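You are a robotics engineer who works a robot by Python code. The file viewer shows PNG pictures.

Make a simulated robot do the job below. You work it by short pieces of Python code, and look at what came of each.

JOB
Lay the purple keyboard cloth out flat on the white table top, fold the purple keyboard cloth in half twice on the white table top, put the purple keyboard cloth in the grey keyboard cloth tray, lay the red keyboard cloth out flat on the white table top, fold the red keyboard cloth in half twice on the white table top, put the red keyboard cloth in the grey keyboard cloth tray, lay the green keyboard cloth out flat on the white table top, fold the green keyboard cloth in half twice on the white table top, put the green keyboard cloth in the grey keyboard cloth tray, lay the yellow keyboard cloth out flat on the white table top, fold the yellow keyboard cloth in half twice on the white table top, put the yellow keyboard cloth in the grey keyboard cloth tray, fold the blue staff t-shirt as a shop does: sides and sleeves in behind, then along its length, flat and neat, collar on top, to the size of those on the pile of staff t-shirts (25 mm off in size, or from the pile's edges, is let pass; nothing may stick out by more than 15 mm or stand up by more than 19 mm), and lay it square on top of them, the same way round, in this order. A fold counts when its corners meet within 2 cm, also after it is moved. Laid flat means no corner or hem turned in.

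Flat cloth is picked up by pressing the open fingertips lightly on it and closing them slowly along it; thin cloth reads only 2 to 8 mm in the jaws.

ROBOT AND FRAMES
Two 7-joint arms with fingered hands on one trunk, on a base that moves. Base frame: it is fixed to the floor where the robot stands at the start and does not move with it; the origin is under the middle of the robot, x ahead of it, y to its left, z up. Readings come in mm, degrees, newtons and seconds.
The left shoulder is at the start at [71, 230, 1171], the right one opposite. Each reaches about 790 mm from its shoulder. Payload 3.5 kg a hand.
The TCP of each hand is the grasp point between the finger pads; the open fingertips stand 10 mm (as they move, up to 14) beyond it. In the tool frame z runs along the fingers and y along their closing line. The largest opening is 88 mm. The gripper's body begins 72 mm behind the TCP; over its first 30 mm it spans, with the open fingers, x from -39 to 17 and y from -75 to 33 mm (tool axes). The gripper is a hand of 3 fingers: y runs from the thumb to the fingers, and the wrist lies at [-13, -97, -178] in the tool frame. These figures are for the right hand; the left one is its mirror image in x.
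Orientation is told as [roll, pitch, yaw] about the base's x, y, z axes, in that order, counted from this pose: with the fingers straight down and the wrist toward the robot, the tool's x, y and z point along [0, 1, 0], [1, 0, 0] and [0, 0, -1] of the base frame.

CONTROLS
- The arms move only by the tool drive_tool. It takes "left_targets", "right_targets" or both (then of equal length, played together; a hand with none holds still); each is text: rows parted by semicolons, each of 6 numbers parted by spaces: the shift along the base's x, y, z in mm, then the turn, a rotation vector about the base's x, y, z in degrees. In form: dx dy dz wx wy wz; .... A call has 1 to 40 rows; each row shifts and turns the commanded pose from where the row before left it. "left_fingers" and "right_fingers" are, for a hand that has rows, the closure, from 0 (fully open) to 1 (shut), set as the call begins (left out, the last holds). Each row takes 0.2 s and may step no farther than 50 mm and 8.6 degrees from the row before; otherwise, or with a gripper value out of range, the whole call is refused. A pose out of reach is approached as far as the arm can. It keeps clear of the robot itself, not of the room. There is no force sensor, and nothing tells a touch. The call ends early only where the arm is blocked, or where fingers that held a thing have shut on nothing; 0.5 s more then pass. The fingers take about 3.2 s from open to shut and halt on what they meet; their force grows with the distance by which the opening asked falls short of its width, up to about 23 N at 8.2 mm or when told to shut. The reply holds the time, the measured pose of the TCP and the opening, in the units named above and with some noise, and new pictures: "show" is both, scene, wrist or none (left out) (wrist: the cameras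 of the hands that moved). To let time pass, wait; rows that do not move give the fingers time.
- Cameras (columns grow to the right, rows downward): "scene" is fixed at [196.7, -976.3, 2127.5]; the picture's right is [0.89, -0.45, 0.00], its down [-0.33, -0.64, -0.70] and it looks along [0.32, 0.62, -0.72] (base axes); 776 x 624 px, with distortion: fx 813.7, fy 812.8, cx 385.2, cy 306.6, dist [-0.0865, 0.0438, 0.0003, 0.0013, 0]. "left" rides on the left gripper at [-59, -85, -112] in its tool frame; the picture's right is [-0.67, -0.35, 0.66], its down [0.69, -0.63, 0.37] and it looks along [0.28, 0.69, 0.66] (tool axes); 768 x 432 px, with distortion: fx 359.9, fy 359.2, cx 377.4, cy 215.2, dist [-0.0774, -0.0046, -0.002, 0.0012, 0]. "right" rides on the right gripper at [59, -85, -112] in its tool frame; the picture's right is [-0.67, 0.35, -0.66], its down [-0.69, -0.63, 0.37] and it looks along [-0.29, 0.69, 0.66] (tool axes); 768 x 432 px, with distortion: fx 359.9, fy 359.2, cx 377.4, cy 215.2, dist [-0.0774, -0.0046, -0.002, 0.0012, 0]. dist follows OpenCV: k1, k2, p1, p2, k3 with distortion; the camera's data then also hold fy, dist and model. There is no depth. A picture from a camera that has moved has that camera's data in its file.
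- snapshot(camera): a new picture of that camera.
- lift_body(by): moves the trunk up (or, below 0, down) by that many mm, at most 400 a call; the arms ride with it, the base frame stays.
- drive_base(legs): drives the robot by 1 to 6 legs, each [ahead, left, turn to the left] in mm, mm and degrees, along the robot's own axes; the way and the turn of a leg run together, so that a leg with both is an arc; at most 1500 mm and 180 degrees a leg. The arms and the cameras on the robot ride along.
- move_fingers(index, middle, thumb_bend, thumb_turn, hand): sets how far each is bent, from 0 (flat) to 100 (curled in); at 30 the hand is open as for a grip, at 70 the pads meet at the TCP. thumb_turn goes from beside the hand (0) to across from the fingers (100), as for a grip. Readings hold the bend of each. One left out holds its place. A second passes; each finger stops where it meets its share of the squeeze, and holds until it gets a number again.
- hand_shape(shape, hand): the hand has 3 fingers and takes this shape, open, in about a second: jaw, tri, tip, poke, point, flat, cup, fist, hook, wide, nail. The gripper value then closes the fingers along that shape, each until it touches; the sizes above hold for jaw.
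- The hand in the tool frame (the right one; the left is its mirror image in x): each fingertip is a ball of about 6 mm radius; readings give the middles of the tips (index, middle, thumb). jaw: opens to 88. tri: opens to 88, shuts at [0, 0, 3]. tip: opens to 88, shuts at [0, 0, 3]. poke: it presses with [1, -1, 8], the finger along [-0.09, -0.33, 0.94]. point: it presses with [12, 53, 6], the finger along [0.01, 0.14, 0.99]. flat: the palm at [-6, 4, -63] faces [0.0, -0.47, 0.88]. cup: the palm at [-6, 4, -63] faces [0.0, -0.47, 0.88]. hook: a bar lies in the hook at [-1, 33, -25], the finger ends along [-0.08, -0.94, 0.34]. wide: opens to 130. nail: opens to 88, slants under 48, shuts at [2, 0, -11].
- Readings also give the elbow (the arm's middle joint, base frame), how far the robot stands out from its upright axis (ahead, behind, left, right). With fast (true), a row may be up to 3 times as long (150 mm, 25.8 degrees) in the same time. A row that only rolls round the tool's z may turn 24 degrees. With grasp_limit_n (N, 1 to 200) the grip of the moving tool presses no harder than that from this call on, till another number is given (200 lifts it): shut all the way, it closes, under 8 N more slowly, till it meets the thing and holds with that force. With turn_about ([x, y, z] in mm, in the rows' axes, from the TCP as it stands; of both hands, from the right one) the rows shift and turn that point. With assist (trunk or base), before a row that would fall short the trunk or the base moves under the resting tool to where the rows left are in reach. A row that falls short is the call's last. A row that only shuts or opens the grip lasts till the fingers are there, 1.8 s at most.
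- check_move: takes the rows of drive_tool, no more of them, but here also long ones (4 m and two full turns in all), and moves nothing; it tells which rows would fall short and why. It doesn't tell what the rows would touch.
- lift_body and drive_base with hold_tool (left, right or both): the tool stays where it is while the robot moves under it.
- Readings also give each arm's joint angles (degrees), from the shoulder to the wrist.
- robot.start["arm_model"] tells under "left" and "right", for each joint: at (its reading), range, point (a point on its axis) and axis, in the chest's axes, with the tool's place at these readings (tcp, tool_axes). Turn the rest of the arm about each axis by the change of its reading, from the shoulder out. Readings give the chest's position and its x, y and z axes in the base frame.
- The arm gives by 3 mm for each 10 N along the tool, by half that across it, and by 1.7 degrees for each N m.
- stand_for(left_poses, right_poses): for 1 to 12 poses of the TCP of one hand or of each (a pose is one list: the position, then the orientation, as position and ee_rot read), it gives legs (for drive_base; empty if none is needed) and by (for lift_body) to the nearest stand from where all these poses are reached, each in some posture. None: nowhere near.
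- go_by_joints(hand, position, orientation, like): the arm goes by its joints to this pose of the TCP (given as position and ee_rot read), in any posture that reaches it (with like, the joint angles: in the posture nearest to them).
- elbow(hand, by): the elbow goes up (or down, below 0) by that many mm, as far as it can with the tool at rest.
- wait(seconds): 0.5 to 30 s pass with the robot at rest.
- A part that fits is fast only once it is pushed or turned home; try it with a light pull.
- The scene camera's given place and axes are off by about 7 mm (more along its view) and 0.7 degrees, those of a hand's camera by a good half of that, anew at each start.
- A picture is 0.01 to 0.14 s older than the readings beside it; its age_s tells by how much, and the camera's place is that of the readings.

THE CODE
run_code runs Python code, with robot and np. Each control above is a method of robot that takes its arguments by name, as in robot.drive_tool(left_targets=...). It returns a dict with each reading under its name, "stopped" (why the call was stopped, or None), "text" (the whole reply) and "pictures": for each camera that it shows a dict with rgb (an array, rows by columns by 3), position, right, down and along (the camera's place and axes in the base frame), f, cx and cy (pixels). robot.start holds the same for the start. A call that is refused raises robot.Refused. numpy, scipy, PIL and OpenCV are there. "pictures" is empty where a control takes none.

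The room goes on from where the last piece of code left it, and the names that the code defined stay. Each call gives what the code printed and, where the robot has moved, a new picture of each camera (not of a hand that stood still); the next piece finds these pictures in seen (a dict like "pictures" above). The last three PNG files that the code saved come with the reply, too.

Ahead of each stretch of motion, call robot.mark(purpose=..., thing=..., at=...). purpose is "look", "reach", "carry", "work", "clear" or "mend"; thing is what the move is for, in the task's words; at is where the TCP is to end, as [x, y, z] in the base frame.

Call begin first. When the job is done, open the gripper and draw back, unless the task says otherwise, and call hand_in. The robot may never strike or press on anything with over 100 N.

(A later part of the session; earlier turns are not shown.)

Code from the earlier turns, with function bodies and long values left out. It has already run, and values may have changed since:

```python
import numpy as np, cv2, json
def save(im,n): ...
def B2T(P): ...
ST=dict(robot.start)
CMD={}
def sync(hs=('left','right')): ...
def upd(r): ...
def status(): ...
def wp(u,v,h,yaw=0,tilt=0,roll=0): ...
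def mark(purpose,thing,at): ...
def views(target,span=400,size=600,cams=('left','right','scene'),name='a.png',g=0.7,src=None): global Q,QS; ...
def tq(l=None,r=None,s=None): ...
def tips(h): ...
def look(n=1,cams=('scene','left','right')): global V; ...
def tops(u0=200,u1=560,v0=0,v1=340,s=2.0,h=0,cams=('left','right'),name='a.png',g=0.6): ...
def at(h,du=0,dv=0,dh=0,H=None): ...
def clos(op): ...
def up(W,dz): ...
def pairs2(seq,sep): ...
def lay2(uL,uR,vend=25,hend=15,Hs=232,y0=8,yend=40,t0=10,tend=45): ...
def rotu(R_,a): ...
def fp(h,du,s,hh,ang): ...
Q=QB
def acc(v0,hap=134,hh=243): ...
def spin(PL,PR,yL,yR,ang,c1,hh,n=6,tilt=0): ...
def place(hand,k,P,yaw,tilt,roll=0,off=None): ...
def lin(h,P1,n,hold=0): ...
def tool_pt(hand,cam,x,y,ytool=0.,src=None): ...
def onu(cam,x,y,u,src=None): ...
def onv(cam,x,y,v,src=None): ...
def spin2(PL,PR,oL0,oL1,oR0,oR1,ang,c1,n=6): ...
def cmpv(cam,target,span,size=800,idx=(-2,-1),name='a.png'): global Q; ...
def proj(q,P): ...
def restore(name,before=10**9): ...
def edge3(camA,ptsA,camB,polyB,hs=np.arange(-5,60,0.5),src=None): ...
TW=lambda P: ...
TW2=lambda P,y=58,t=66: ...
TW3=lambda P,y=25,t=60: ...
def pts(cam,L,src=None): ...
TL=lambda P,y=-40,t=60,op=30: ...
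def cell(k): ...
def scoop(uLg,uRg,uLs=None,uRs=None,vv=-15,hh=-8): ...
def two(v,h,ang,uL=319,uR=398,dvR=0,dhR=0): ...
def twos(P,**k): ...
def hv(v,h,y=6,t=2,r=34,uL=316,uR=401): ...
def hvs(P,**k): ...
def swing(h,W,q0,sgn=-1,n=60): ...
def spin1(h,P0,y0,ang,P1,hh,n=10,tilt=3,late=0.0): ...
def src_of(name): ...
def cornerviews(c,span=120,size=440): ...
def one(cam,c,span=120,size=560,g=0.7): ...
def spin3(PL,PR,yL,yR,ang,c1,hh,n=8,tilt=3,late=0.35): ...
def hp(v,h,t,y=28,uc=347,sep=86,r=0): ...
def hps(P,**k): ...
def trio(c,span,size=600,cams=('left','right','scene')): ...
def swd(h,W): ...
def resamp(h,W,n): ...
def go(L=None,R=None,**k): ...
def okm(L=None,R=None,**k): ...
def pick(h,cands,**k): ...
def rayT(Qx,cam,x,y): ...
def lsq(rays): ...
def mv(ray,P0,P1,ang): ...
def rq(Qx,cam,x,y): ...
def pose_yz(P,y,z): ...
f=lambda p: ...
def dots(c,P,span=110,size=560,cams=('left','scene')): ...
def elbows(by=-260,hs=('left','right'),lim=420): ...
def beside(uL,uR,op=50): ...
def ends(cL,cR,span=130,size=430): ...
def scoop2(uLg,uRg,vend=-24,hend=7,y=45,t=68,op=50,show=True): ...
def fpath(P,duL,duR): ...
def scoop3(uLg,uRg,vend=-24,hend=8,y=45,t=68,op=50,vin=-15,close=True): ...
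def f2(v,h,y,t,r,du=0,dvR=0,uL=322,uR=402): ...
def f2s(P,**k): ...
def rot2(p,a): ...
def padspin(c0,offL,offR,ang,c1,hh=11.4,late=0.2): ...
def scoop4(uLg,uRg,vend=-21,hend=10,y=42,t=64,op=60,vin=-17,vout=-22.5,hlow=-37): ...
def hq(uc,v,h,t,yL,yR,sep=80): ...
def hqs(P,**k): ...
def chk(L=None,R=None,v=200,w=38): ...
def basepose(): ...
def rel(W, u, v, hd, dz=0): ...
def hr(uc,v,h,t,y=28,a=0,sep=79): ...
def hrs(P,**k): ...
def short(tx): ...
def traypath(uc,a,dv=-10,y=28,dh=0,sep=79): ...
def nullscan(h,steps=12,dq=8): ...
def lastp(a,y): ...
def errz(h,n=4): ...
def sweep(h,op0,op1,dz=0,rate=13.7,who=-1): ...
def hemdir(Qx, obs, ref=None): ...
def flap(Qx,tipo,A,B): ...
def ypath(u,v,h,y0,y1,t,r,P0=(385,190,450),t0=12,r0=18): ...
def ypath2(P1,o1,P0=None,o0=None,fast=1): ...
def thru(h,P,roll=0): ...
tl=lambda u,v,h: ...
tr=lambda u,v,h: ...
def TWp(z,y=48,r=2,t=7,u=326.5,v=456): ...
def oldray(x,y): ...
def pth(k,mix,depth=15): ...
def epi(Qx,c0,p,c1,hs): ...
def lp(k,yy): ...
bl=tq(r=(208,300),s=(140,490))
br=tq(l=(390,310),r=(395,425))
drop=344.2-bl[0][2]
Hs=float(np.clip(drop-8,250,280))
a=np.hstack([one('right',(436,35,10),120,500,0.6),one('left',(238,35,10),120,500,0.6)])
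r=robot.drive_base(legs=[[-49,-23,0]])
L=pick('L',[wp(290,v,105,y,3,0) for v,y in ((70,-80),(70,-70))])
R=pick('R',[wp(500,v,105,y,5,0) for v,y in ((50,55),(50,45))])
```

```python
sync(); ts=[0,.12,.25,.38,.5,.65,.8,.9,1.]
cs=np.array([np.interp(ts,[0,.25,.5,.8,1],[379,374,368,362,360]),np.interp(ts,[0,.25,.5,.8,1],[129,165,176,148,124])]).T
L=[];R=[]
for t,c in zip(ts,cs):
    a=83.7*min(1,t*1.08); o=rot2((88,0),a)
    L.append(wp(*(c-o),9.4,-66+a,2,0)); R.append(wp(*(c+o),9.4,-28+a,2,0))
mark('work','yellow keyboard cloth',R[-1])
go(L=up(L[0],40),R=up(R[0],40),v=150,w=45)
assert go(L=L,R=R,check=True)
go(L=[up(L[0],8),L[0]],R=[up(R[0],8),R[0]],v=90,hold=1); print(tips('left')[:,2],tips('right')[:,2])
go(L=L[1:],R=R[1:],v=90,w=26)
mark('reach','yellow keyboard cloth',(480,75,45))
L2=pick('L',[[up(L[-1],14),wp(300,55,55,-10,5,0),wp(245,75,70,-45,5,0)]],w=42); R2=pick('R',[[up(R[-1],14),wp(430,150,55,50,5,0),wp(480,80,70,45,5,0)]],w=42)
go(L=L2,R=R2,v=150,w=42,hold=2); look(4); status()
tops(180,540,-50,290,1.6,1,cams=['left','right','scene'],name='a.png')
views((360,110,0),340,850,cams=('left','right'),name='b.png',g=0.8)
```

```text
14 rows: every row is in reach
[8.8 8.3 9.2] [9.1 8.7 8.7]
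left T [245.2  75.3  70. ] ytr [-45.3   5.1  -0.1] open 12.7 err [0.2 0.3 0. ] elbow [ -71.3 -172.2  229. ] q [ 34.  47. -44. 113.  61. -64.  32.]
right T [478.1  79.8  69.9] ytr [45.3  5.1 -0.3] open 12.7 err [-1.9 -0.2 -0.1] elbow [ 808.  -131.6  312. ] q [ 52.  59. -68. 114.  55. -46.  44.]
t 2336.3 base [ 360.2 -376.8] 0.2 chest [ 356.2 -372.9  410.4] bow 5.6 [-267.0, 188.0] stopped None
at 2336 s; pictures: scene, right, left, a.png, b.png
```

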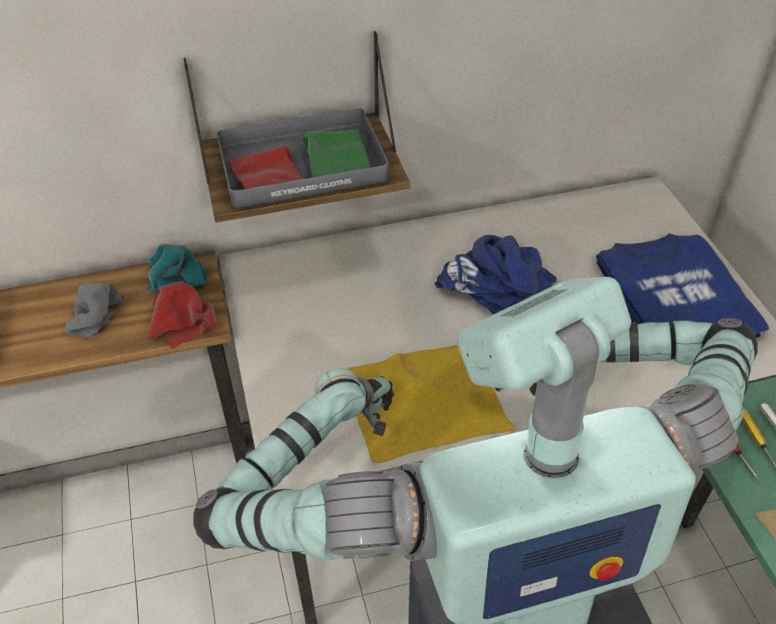

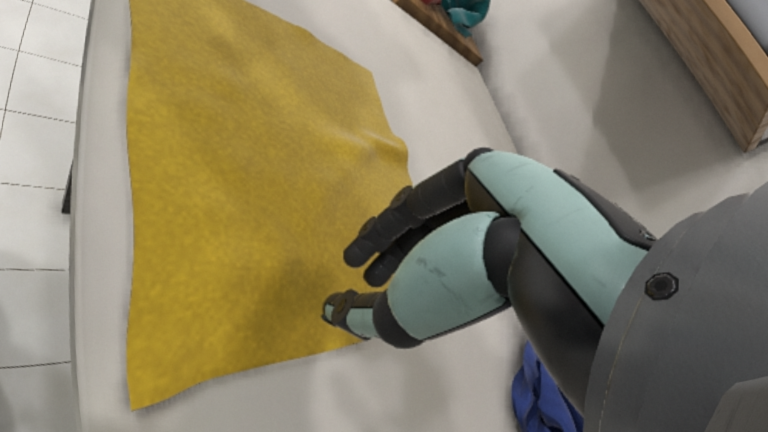

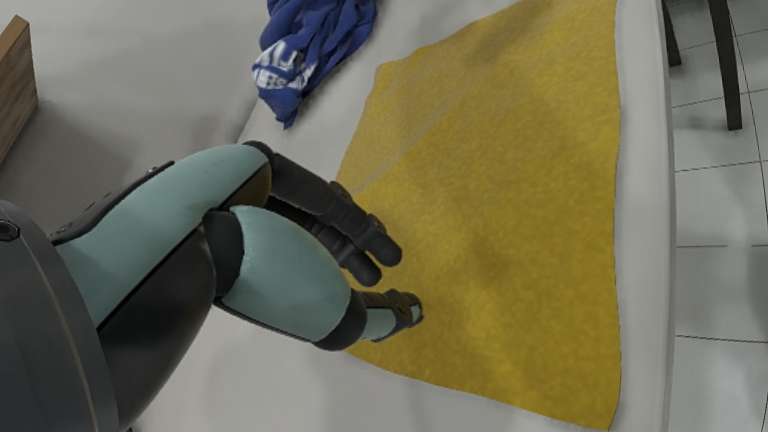

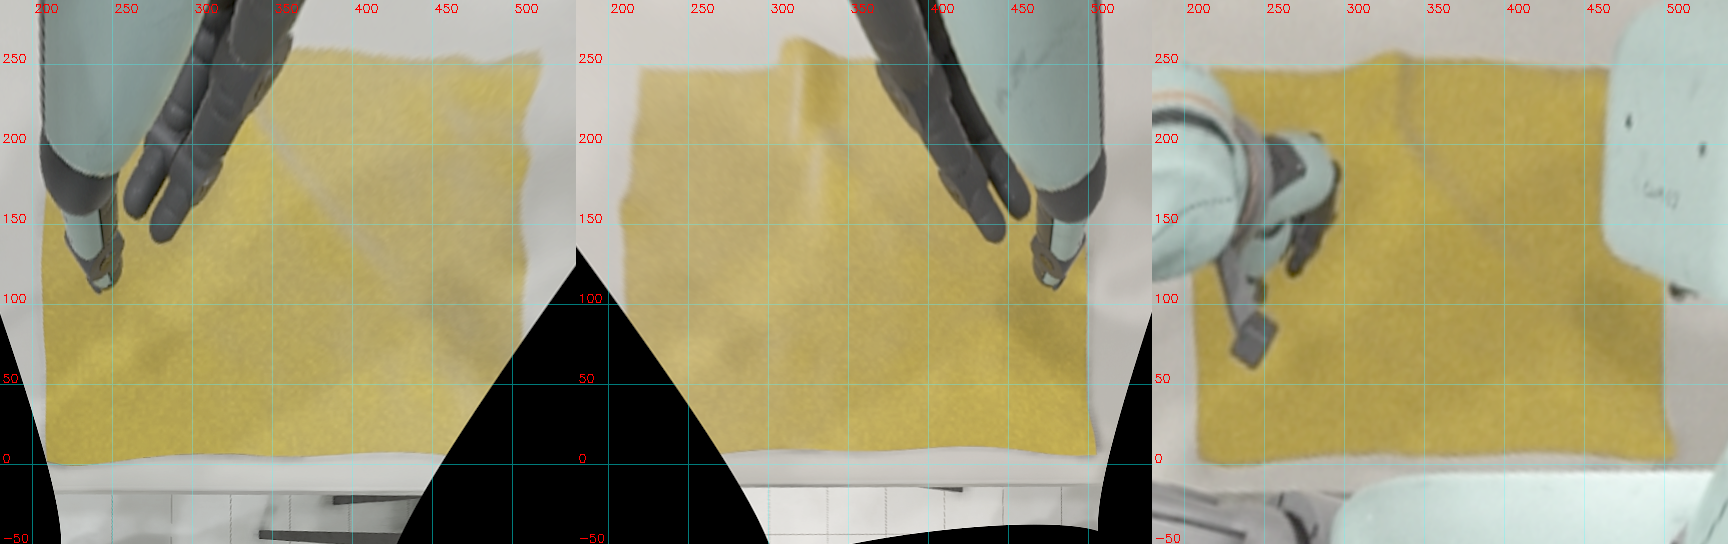

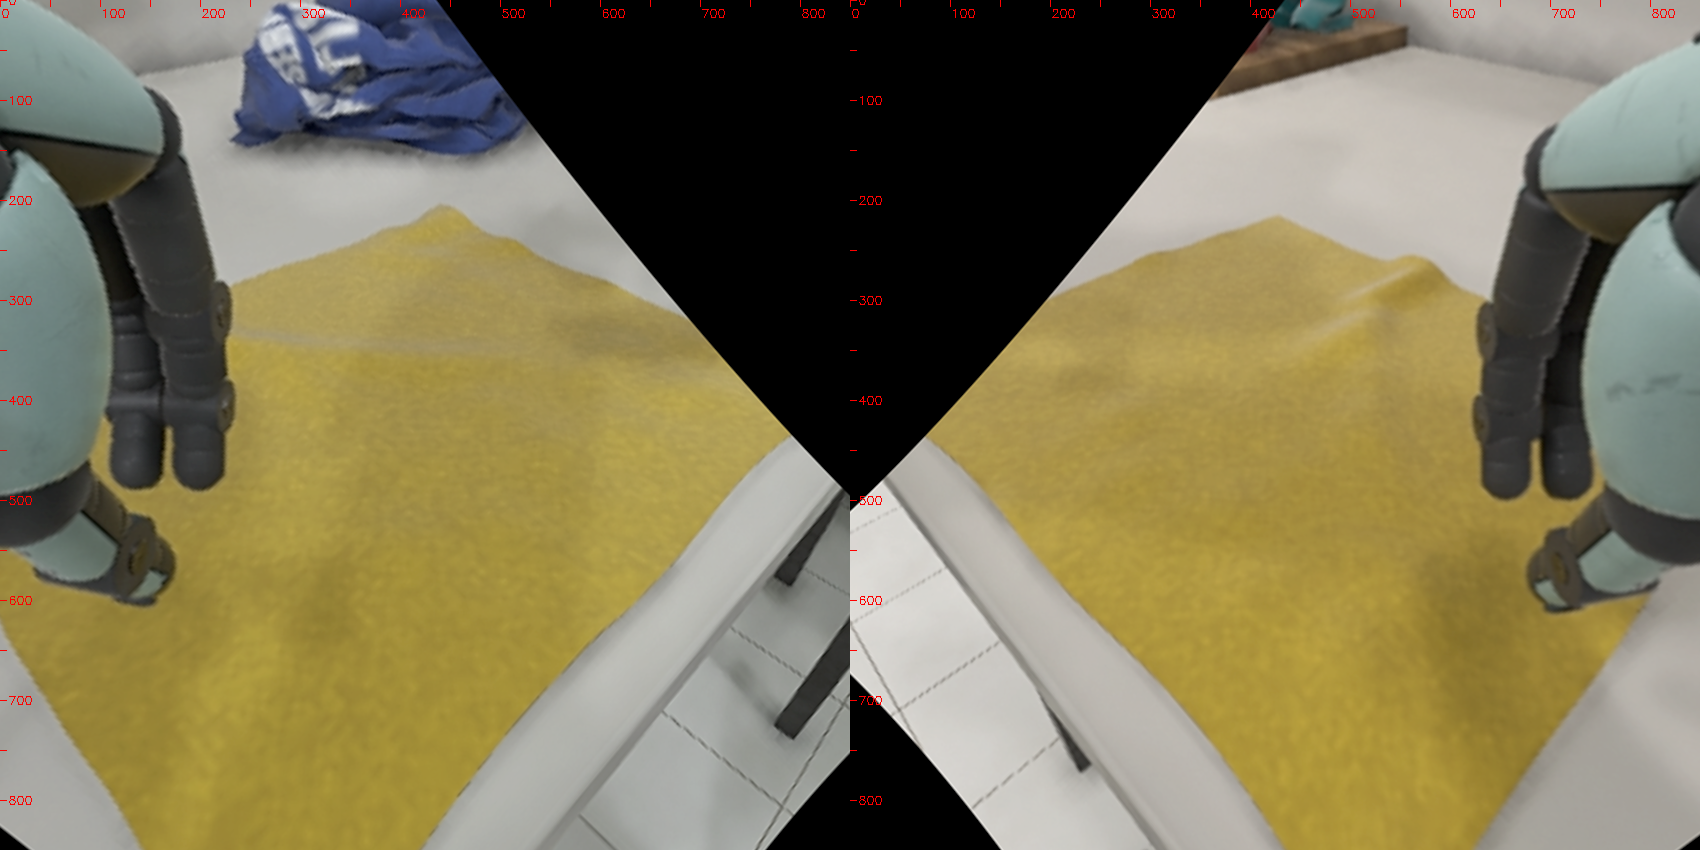

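```python
sync(); mark('work','yellow keyboard cloth',(484,222,9))
A=wp(243,222,9.4,-30,2,0); B=wp(478,222,9.4,30,2,0)
A2=wp(237.5,222,9.4,-30,2,0); B2=wp(482,222,9.4,30,2,0)
go(L=[up(A,30),up(A,7),A],R=[up(B,30),up(B,7),B],v=150,hold=1)
go(L=A2,R=B2,v=20,hold=1)
PL=np.array([240,62.]); PR=np.array([475,65.])
L,R=spin3(PL,PR,-36,38,-0.8,(360,18.5),9.3,n=2,late=0.0)
go(L=[up(A2,10),wp(238,150,55,-33,3,0),up(L[0],50)],R=[up(B2,10),wp(480,150,55,34,3,0),up(R[0],50)],v=140); elbows(by=-240,lim=300); upd(robot.wait(seconds=1)); sync()
look(3); tops(180,540,-50,290,1.6,1,cams=['left','right','scene'],name='b.png')
go(L=[up(L[0],8),L[0]],R=[up(R[0],8),R[0]],v=90,hold=1)
go(L=L[1:],R=R[1:],v=60)
mark('reach','yellow keyboard cloth',(490,-24,8))
beside(211,508); look(3); status()
views((360,-35,-8),380,850,cams=('left','right'),name='a.png')
tops(170,540,-30,290,2,1,cams=['scene'],name='c.png')
```

```text
[(np.float64(216.0), array([ 31.,  45., -44., 117.,  52., -72.,  47.])), (np.float64(296.0), array([ 48.,  56., -67., 116.,  49., -56.,  59.]))]
left T [169.3 -24.1   4.3] ytr [-40.2  59.9   0.1] open 49.8 err [ 0.3 -0.1  0.3] elbow [ -65.9 -388.7  172. ] q [-10.  40. -31.  94.  -6.  44.   7.]
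right T [550.8 -23.9   3.7] ytr [40.6 60.2 -0.7] open 50.6 err [ 0.8  0.1 -0.3] elbow [ 731.  -418.4  150. ] q [-15.  28. -16.  93. -35.  48.  28.]
t 2348.4 base [ 360.2 -376.9] 0.2 chest [ 356.  -375.8  411.2] bow 5.4 [-267.0, 188.0] stopped None
at 2348 s; pictures: scene, right, left, b.png, a.png, c.png
```

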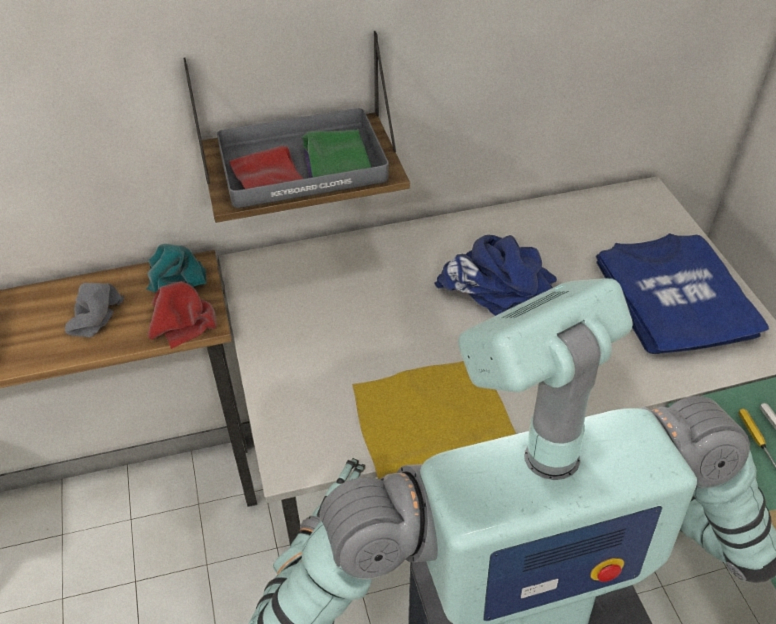

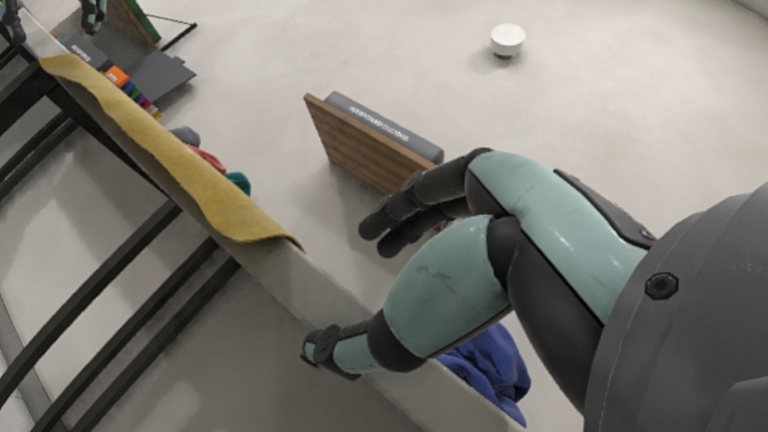

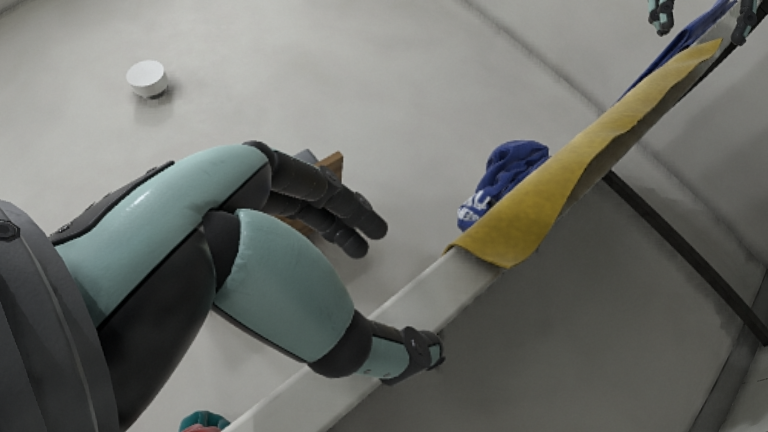

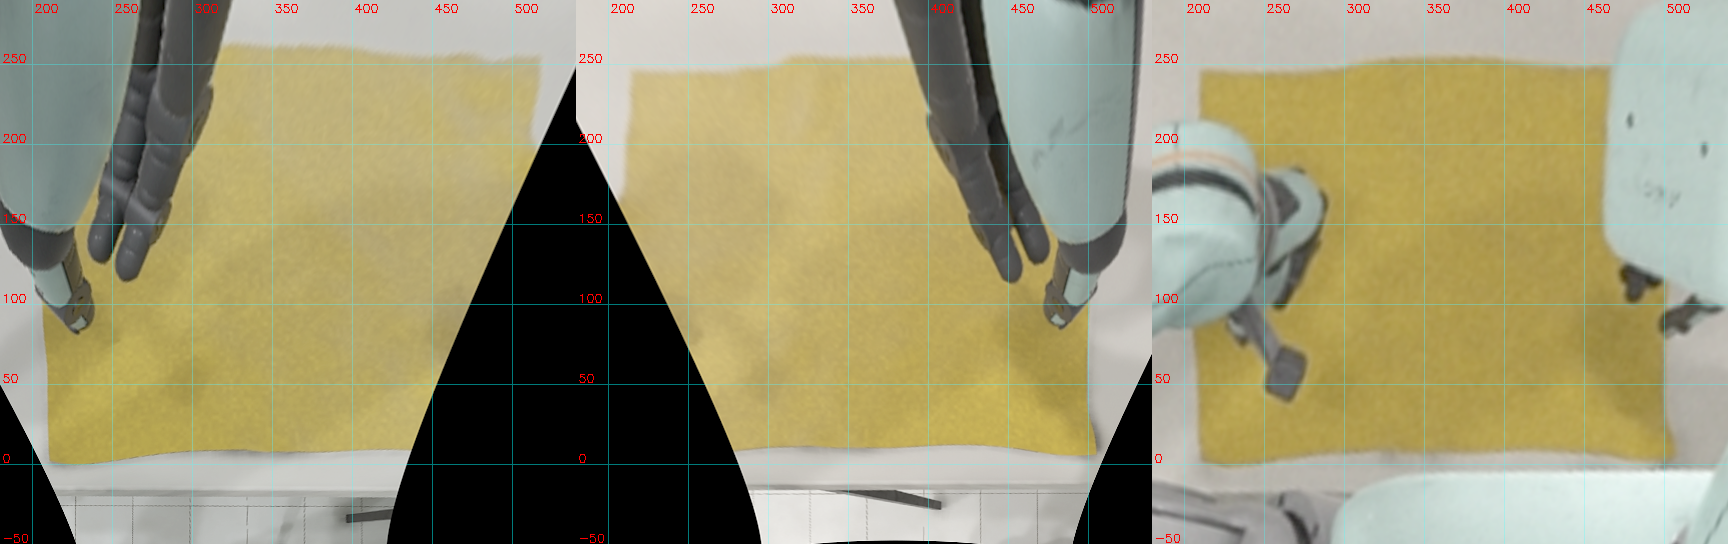

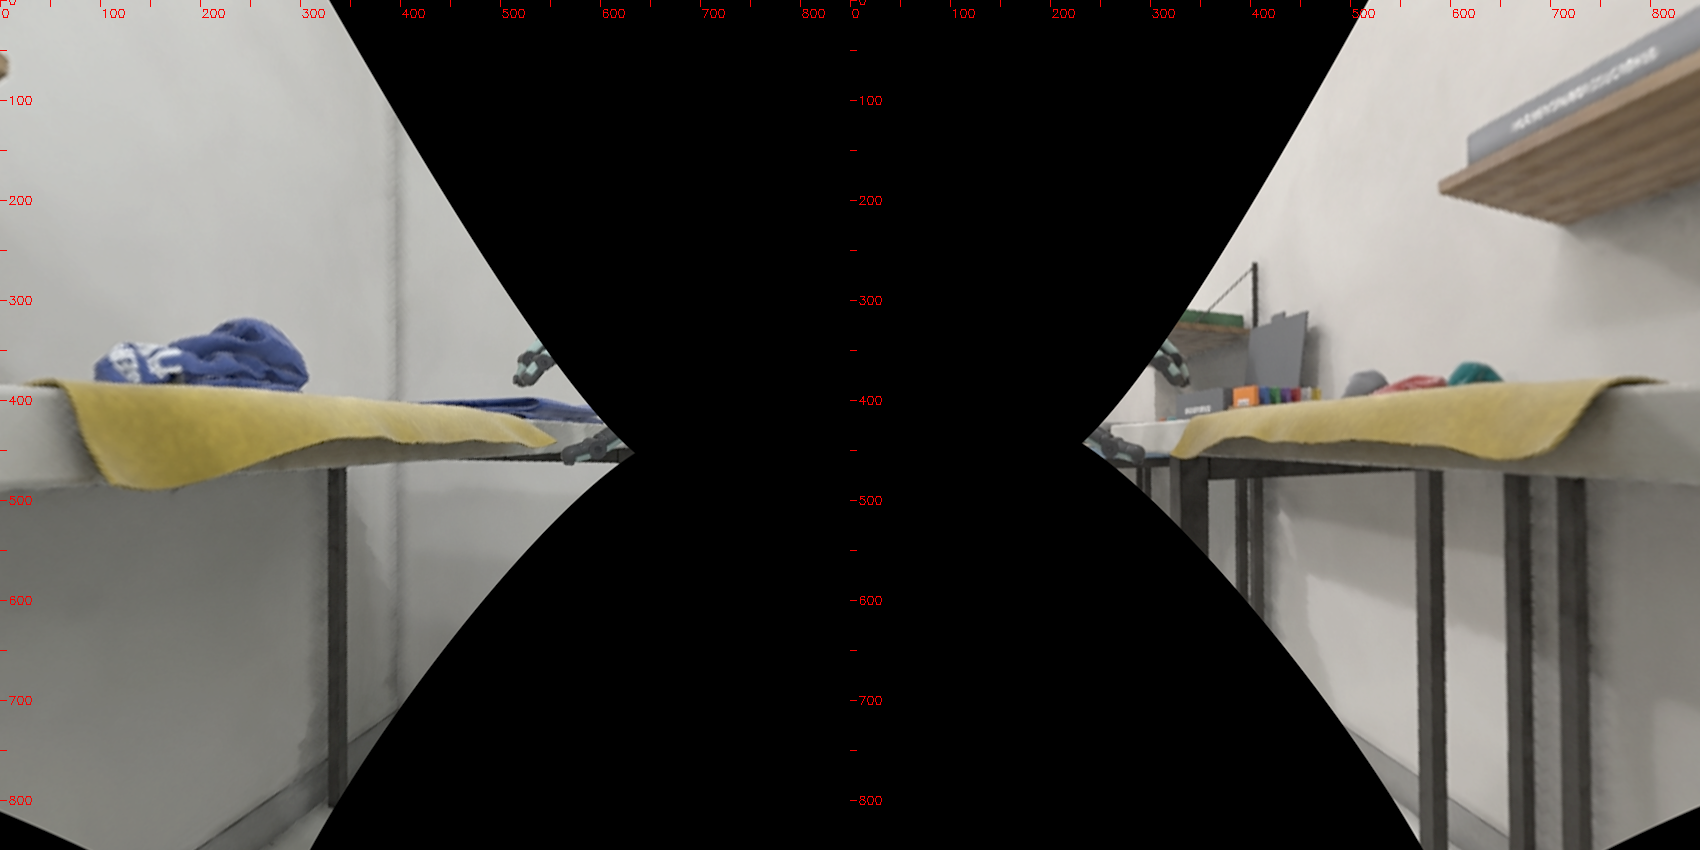

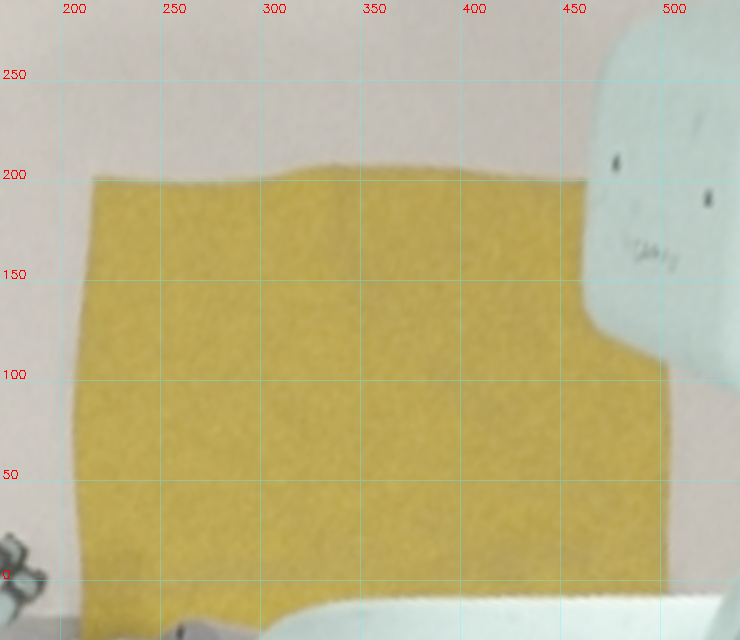

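```python
NL=tq(l=(112,487),r=(322,455)); NR=tq(l=(555,440),r=(697,450)); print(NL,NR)
uLg=NL[0][0]+17; uRg=NR[0][0]-17; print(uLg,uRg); print(src_of('scoop2')); print(src_of('fpath')); print(src_of('f2s'))
assert 220<uLg<240 and 478<uRg<500
sync(); scoop2(uLg,uRg); status()
views((360,-25,3),380,850,cams=('left','right'),name='b.png')
```

```text
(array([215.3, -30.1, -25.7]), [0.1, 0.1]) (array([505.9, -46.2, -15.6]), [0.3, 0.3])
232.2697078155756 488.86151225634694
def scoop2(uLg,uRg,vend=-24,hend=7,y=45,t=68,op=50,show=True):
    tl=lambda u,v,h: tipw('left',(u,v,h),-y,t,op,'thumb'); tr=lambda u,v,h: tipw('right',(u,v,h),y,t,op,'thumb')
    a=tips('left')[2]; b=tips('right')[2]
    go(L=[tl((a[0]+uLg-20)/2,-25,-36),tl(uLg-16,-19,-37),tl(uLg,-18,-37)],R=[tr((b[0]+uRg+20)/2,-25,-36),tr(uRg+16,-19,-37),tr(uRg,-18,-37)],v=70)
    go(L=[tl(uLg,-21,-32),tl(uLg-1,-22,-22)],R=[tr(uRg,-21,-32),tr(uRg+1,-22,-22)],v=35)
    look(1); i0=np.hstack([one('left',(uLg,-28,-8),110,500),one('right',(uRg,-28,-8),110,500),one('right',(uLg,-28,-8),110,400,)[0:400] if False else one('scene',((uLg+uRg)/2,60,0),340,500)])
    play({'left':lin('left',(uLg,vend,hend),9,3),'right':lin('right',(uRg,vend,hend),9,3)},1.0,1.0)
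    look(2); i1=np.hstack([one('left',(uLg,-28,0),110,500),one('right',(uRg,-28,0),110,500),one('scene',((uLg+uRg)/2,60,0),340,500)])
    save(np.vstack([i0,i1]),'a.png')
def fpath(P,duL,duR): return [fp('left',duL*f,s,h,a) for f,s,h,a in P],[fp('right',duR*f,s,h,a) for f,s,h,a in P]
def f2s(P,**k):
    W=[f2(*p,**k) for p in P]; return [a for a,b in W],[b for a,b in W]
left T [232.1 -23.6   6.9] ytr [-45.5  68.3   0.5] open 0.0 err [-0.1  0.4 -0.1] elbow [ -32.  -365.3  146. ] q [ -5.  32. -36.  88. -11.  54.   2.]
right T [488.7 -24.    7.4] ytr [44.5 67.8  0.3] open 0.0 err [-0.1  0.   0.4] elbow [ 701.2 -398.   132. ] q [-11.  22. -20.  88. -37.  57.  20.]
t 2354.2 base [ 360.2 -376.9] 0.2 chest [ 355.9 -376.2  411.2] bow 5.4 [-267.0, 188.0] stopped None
at 2355 s; pictures: scene, right, left, a.png, b.png
```

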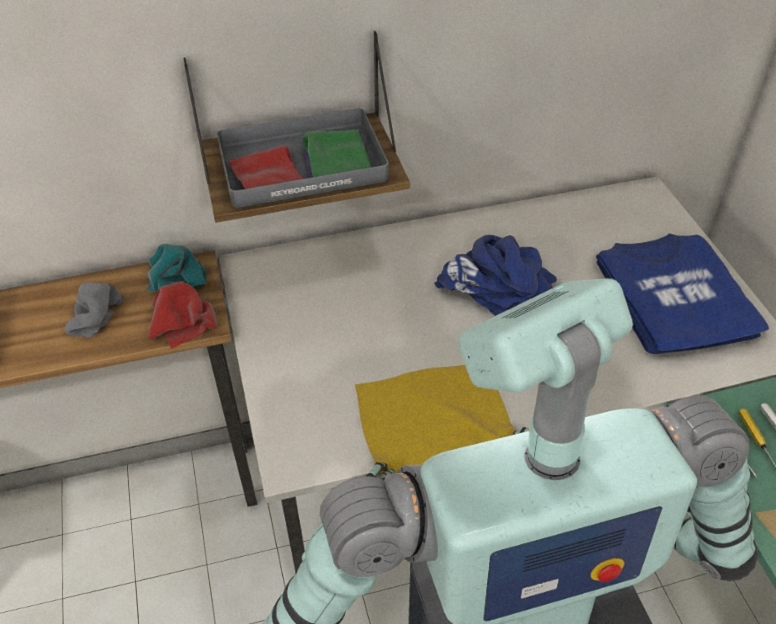

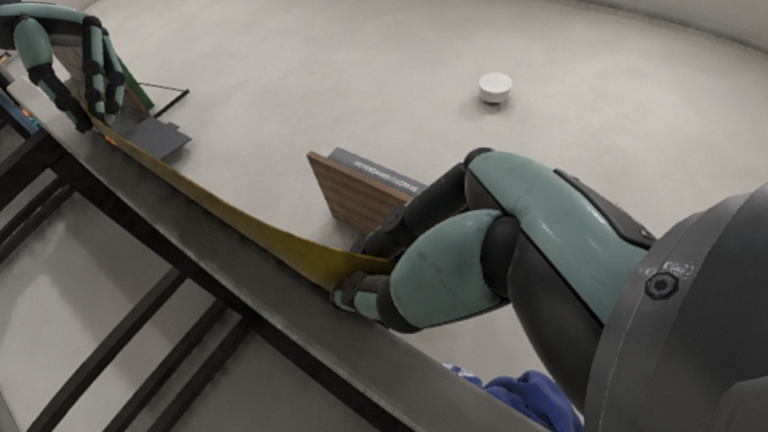

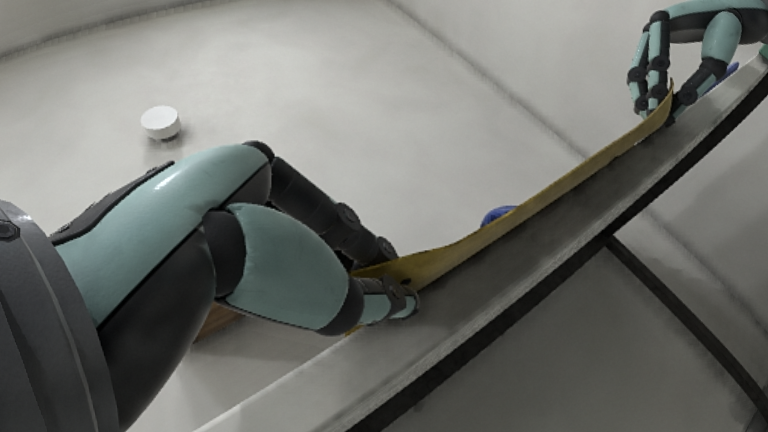

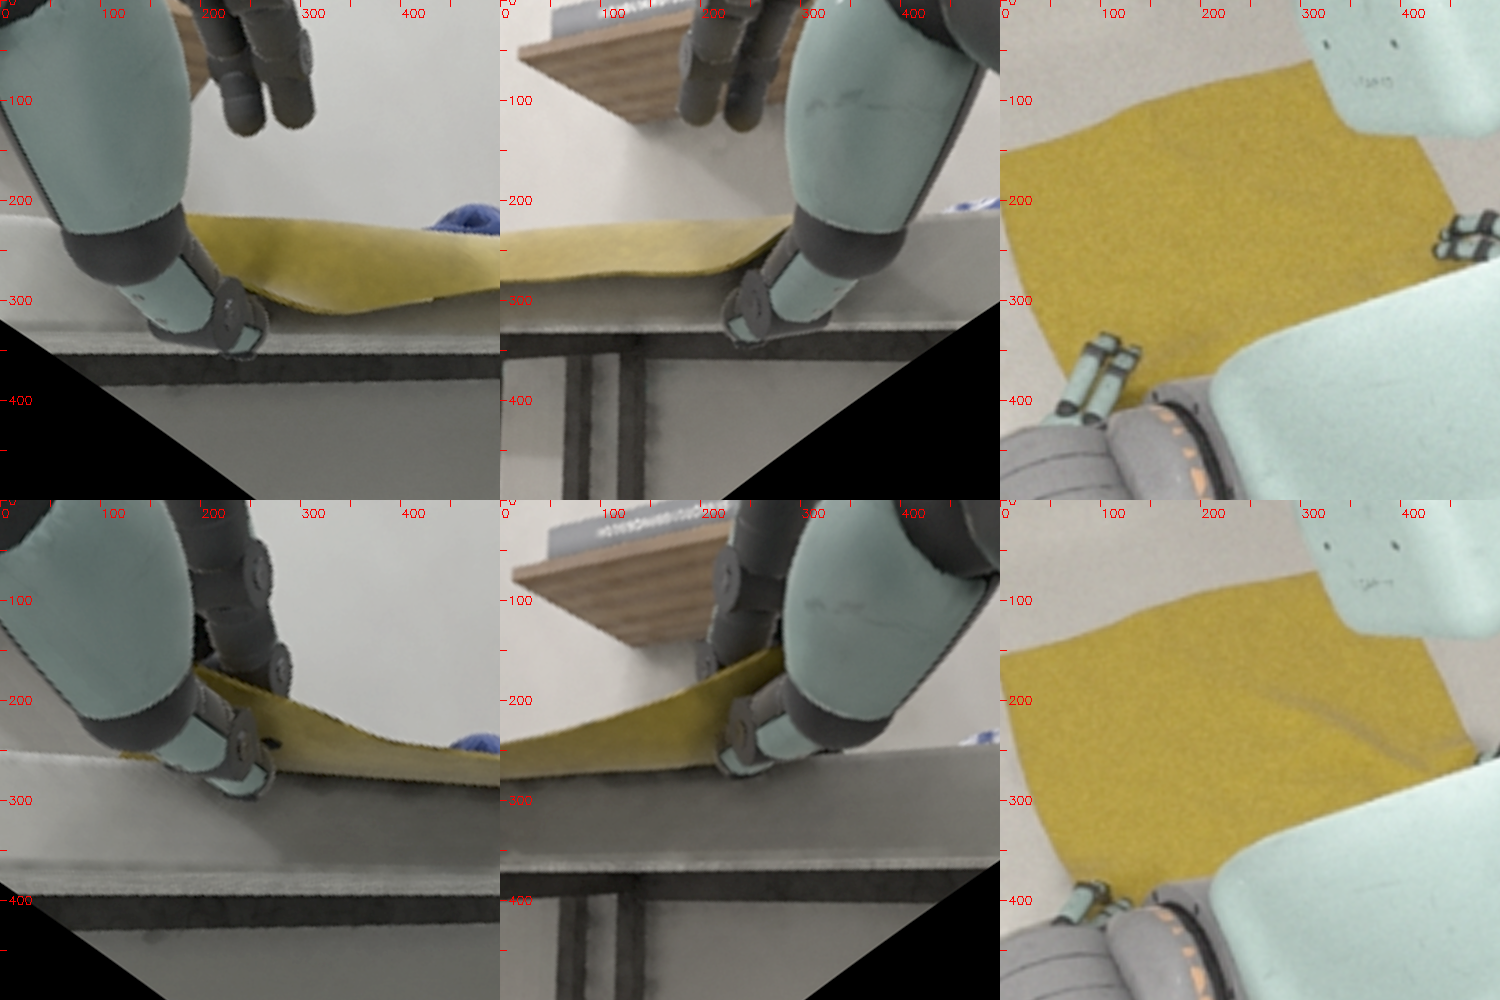

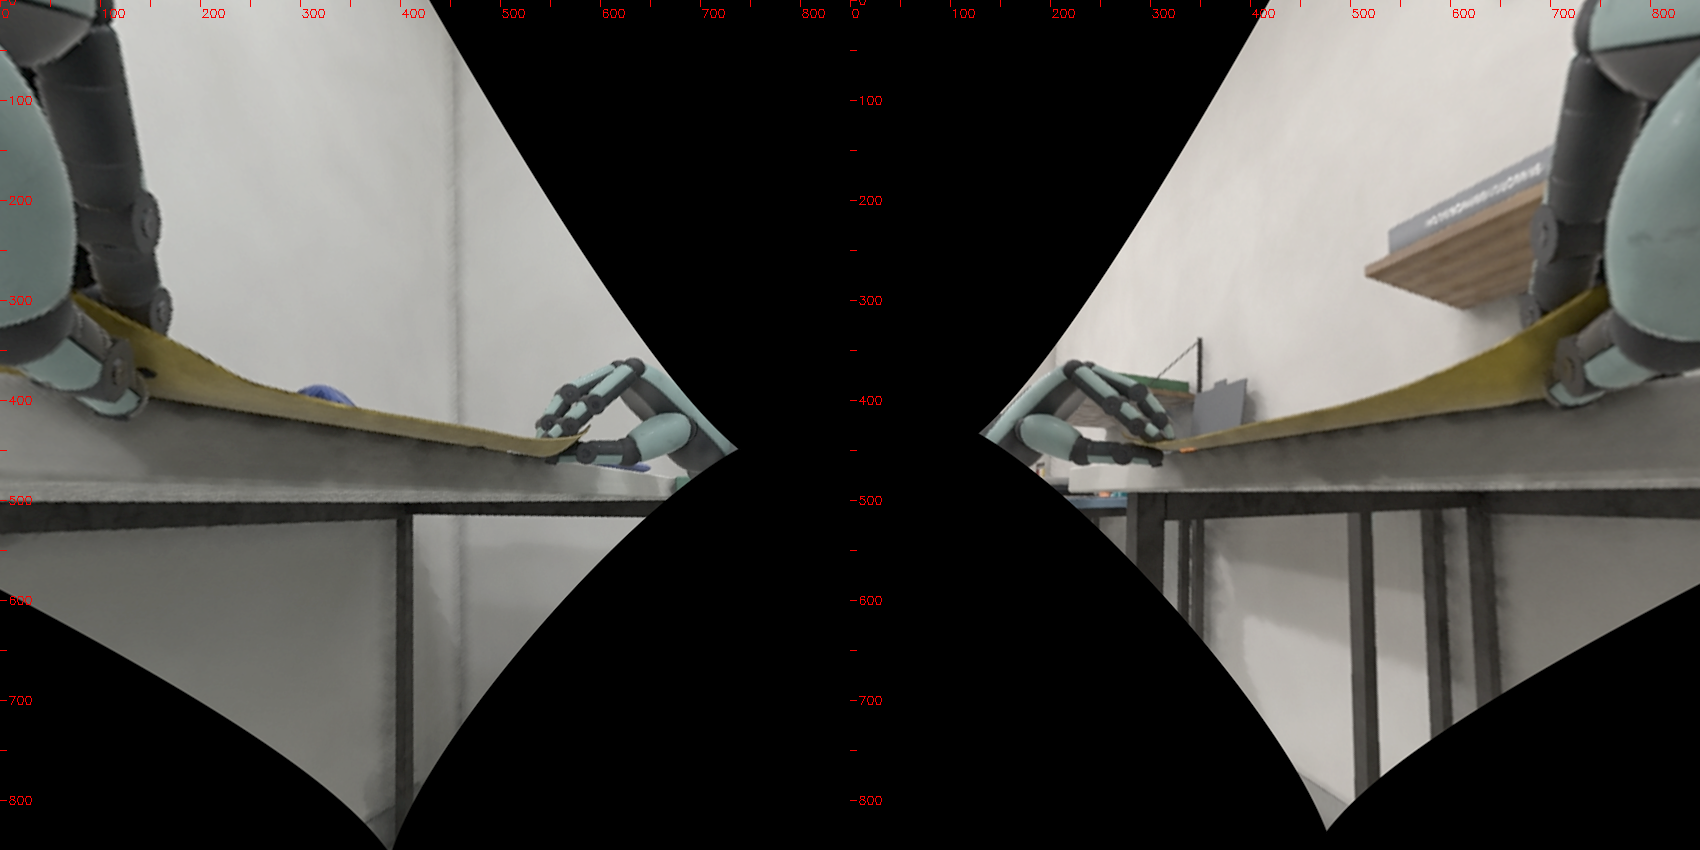

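```python
sync()
F0={'left':(B2T(CMD['left'][0]),wp(0,0,0,-40,60,0)[1]),'right':(B2T(CMD['right'][0]),wp(0,0,0,40,60,0)[1])}
mark('work','yellow keyboard cloth',(490,178,17))
L,R=fpath([(0.2,16,42,-8),(0.5,52,84,-28),(0.8,98,124,-50)],5,3)
go(L=L,R=R,v=130)
r=robot.drive_base(legs=[[85,0,0]],hold_tool='both'); upd(r); sync(); status()
L,R=fpath([(1,127,95,-68),(1,163,56,-85),(1,183,33,-98)],5,3)
if go(L=L,R=R,check=True):
    go(L=L,R=R,v=100); look(4); status()
    tops(180,550,30,260,1.6,1,cams=['left','right','scene'],name='a.png')
    views((232,190,12),130,600,cams=('left','right','scene'),name='b.png'); QL=dict(Q)
    views((497,190,12),130,600,cams=('left','right','scene'),name='c.png'); QR=dict(Q)
```

```text
left T [238.1  77.7 124.2] ytr [-19.6  15.1 -30.8] open 0.0 err [0. 0. 0.] elbow [-133.2 -184.1  248. ] q [ 13.  60. -36. 134.  45. -40.  63.]
right T [492.7  76.3 124.1] ytr [19.3 15.5 30.6] open 0.0 err [0. 0. 0.] elbow [ 872.6 -147.7  328. ] q [ 28.  75. -57. 134.  18. -27.  94.]
t 2359.6 base [ 353.5 -284.1] -0.2 chest [ 356.3 -287.2  411.4] bow 5.4 [-267.0, 187.0] stopped None
8 rows: every row is in reach
left T [237.3 159.9  32.4] ytr [-22.  -30.  -47.6] open 0.0 err [ 0.2  0.5 -0.6] elbow [-61.8 -41.5 264. ] q [ 46.  48. -57.  83. 116. -62.  46.]
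right T [491.2 159.3  32.7] ytr [ 22.  -29.9  47.4] open 0.0 err [-0.5  0.3 -0.3] elbow [681.   60.5 436. ] q [  96.   39. -146.   82.   31.   37.  122.]
t 2361.8 base [ 353.5 -284.2] -0.2 chest [ 355.7 -284.5  411.8] bow 5.6 [-267.0, 187.0] stopped None
at 2362 s; pictures: scene, right, left, a.png, b.png, c.png
```

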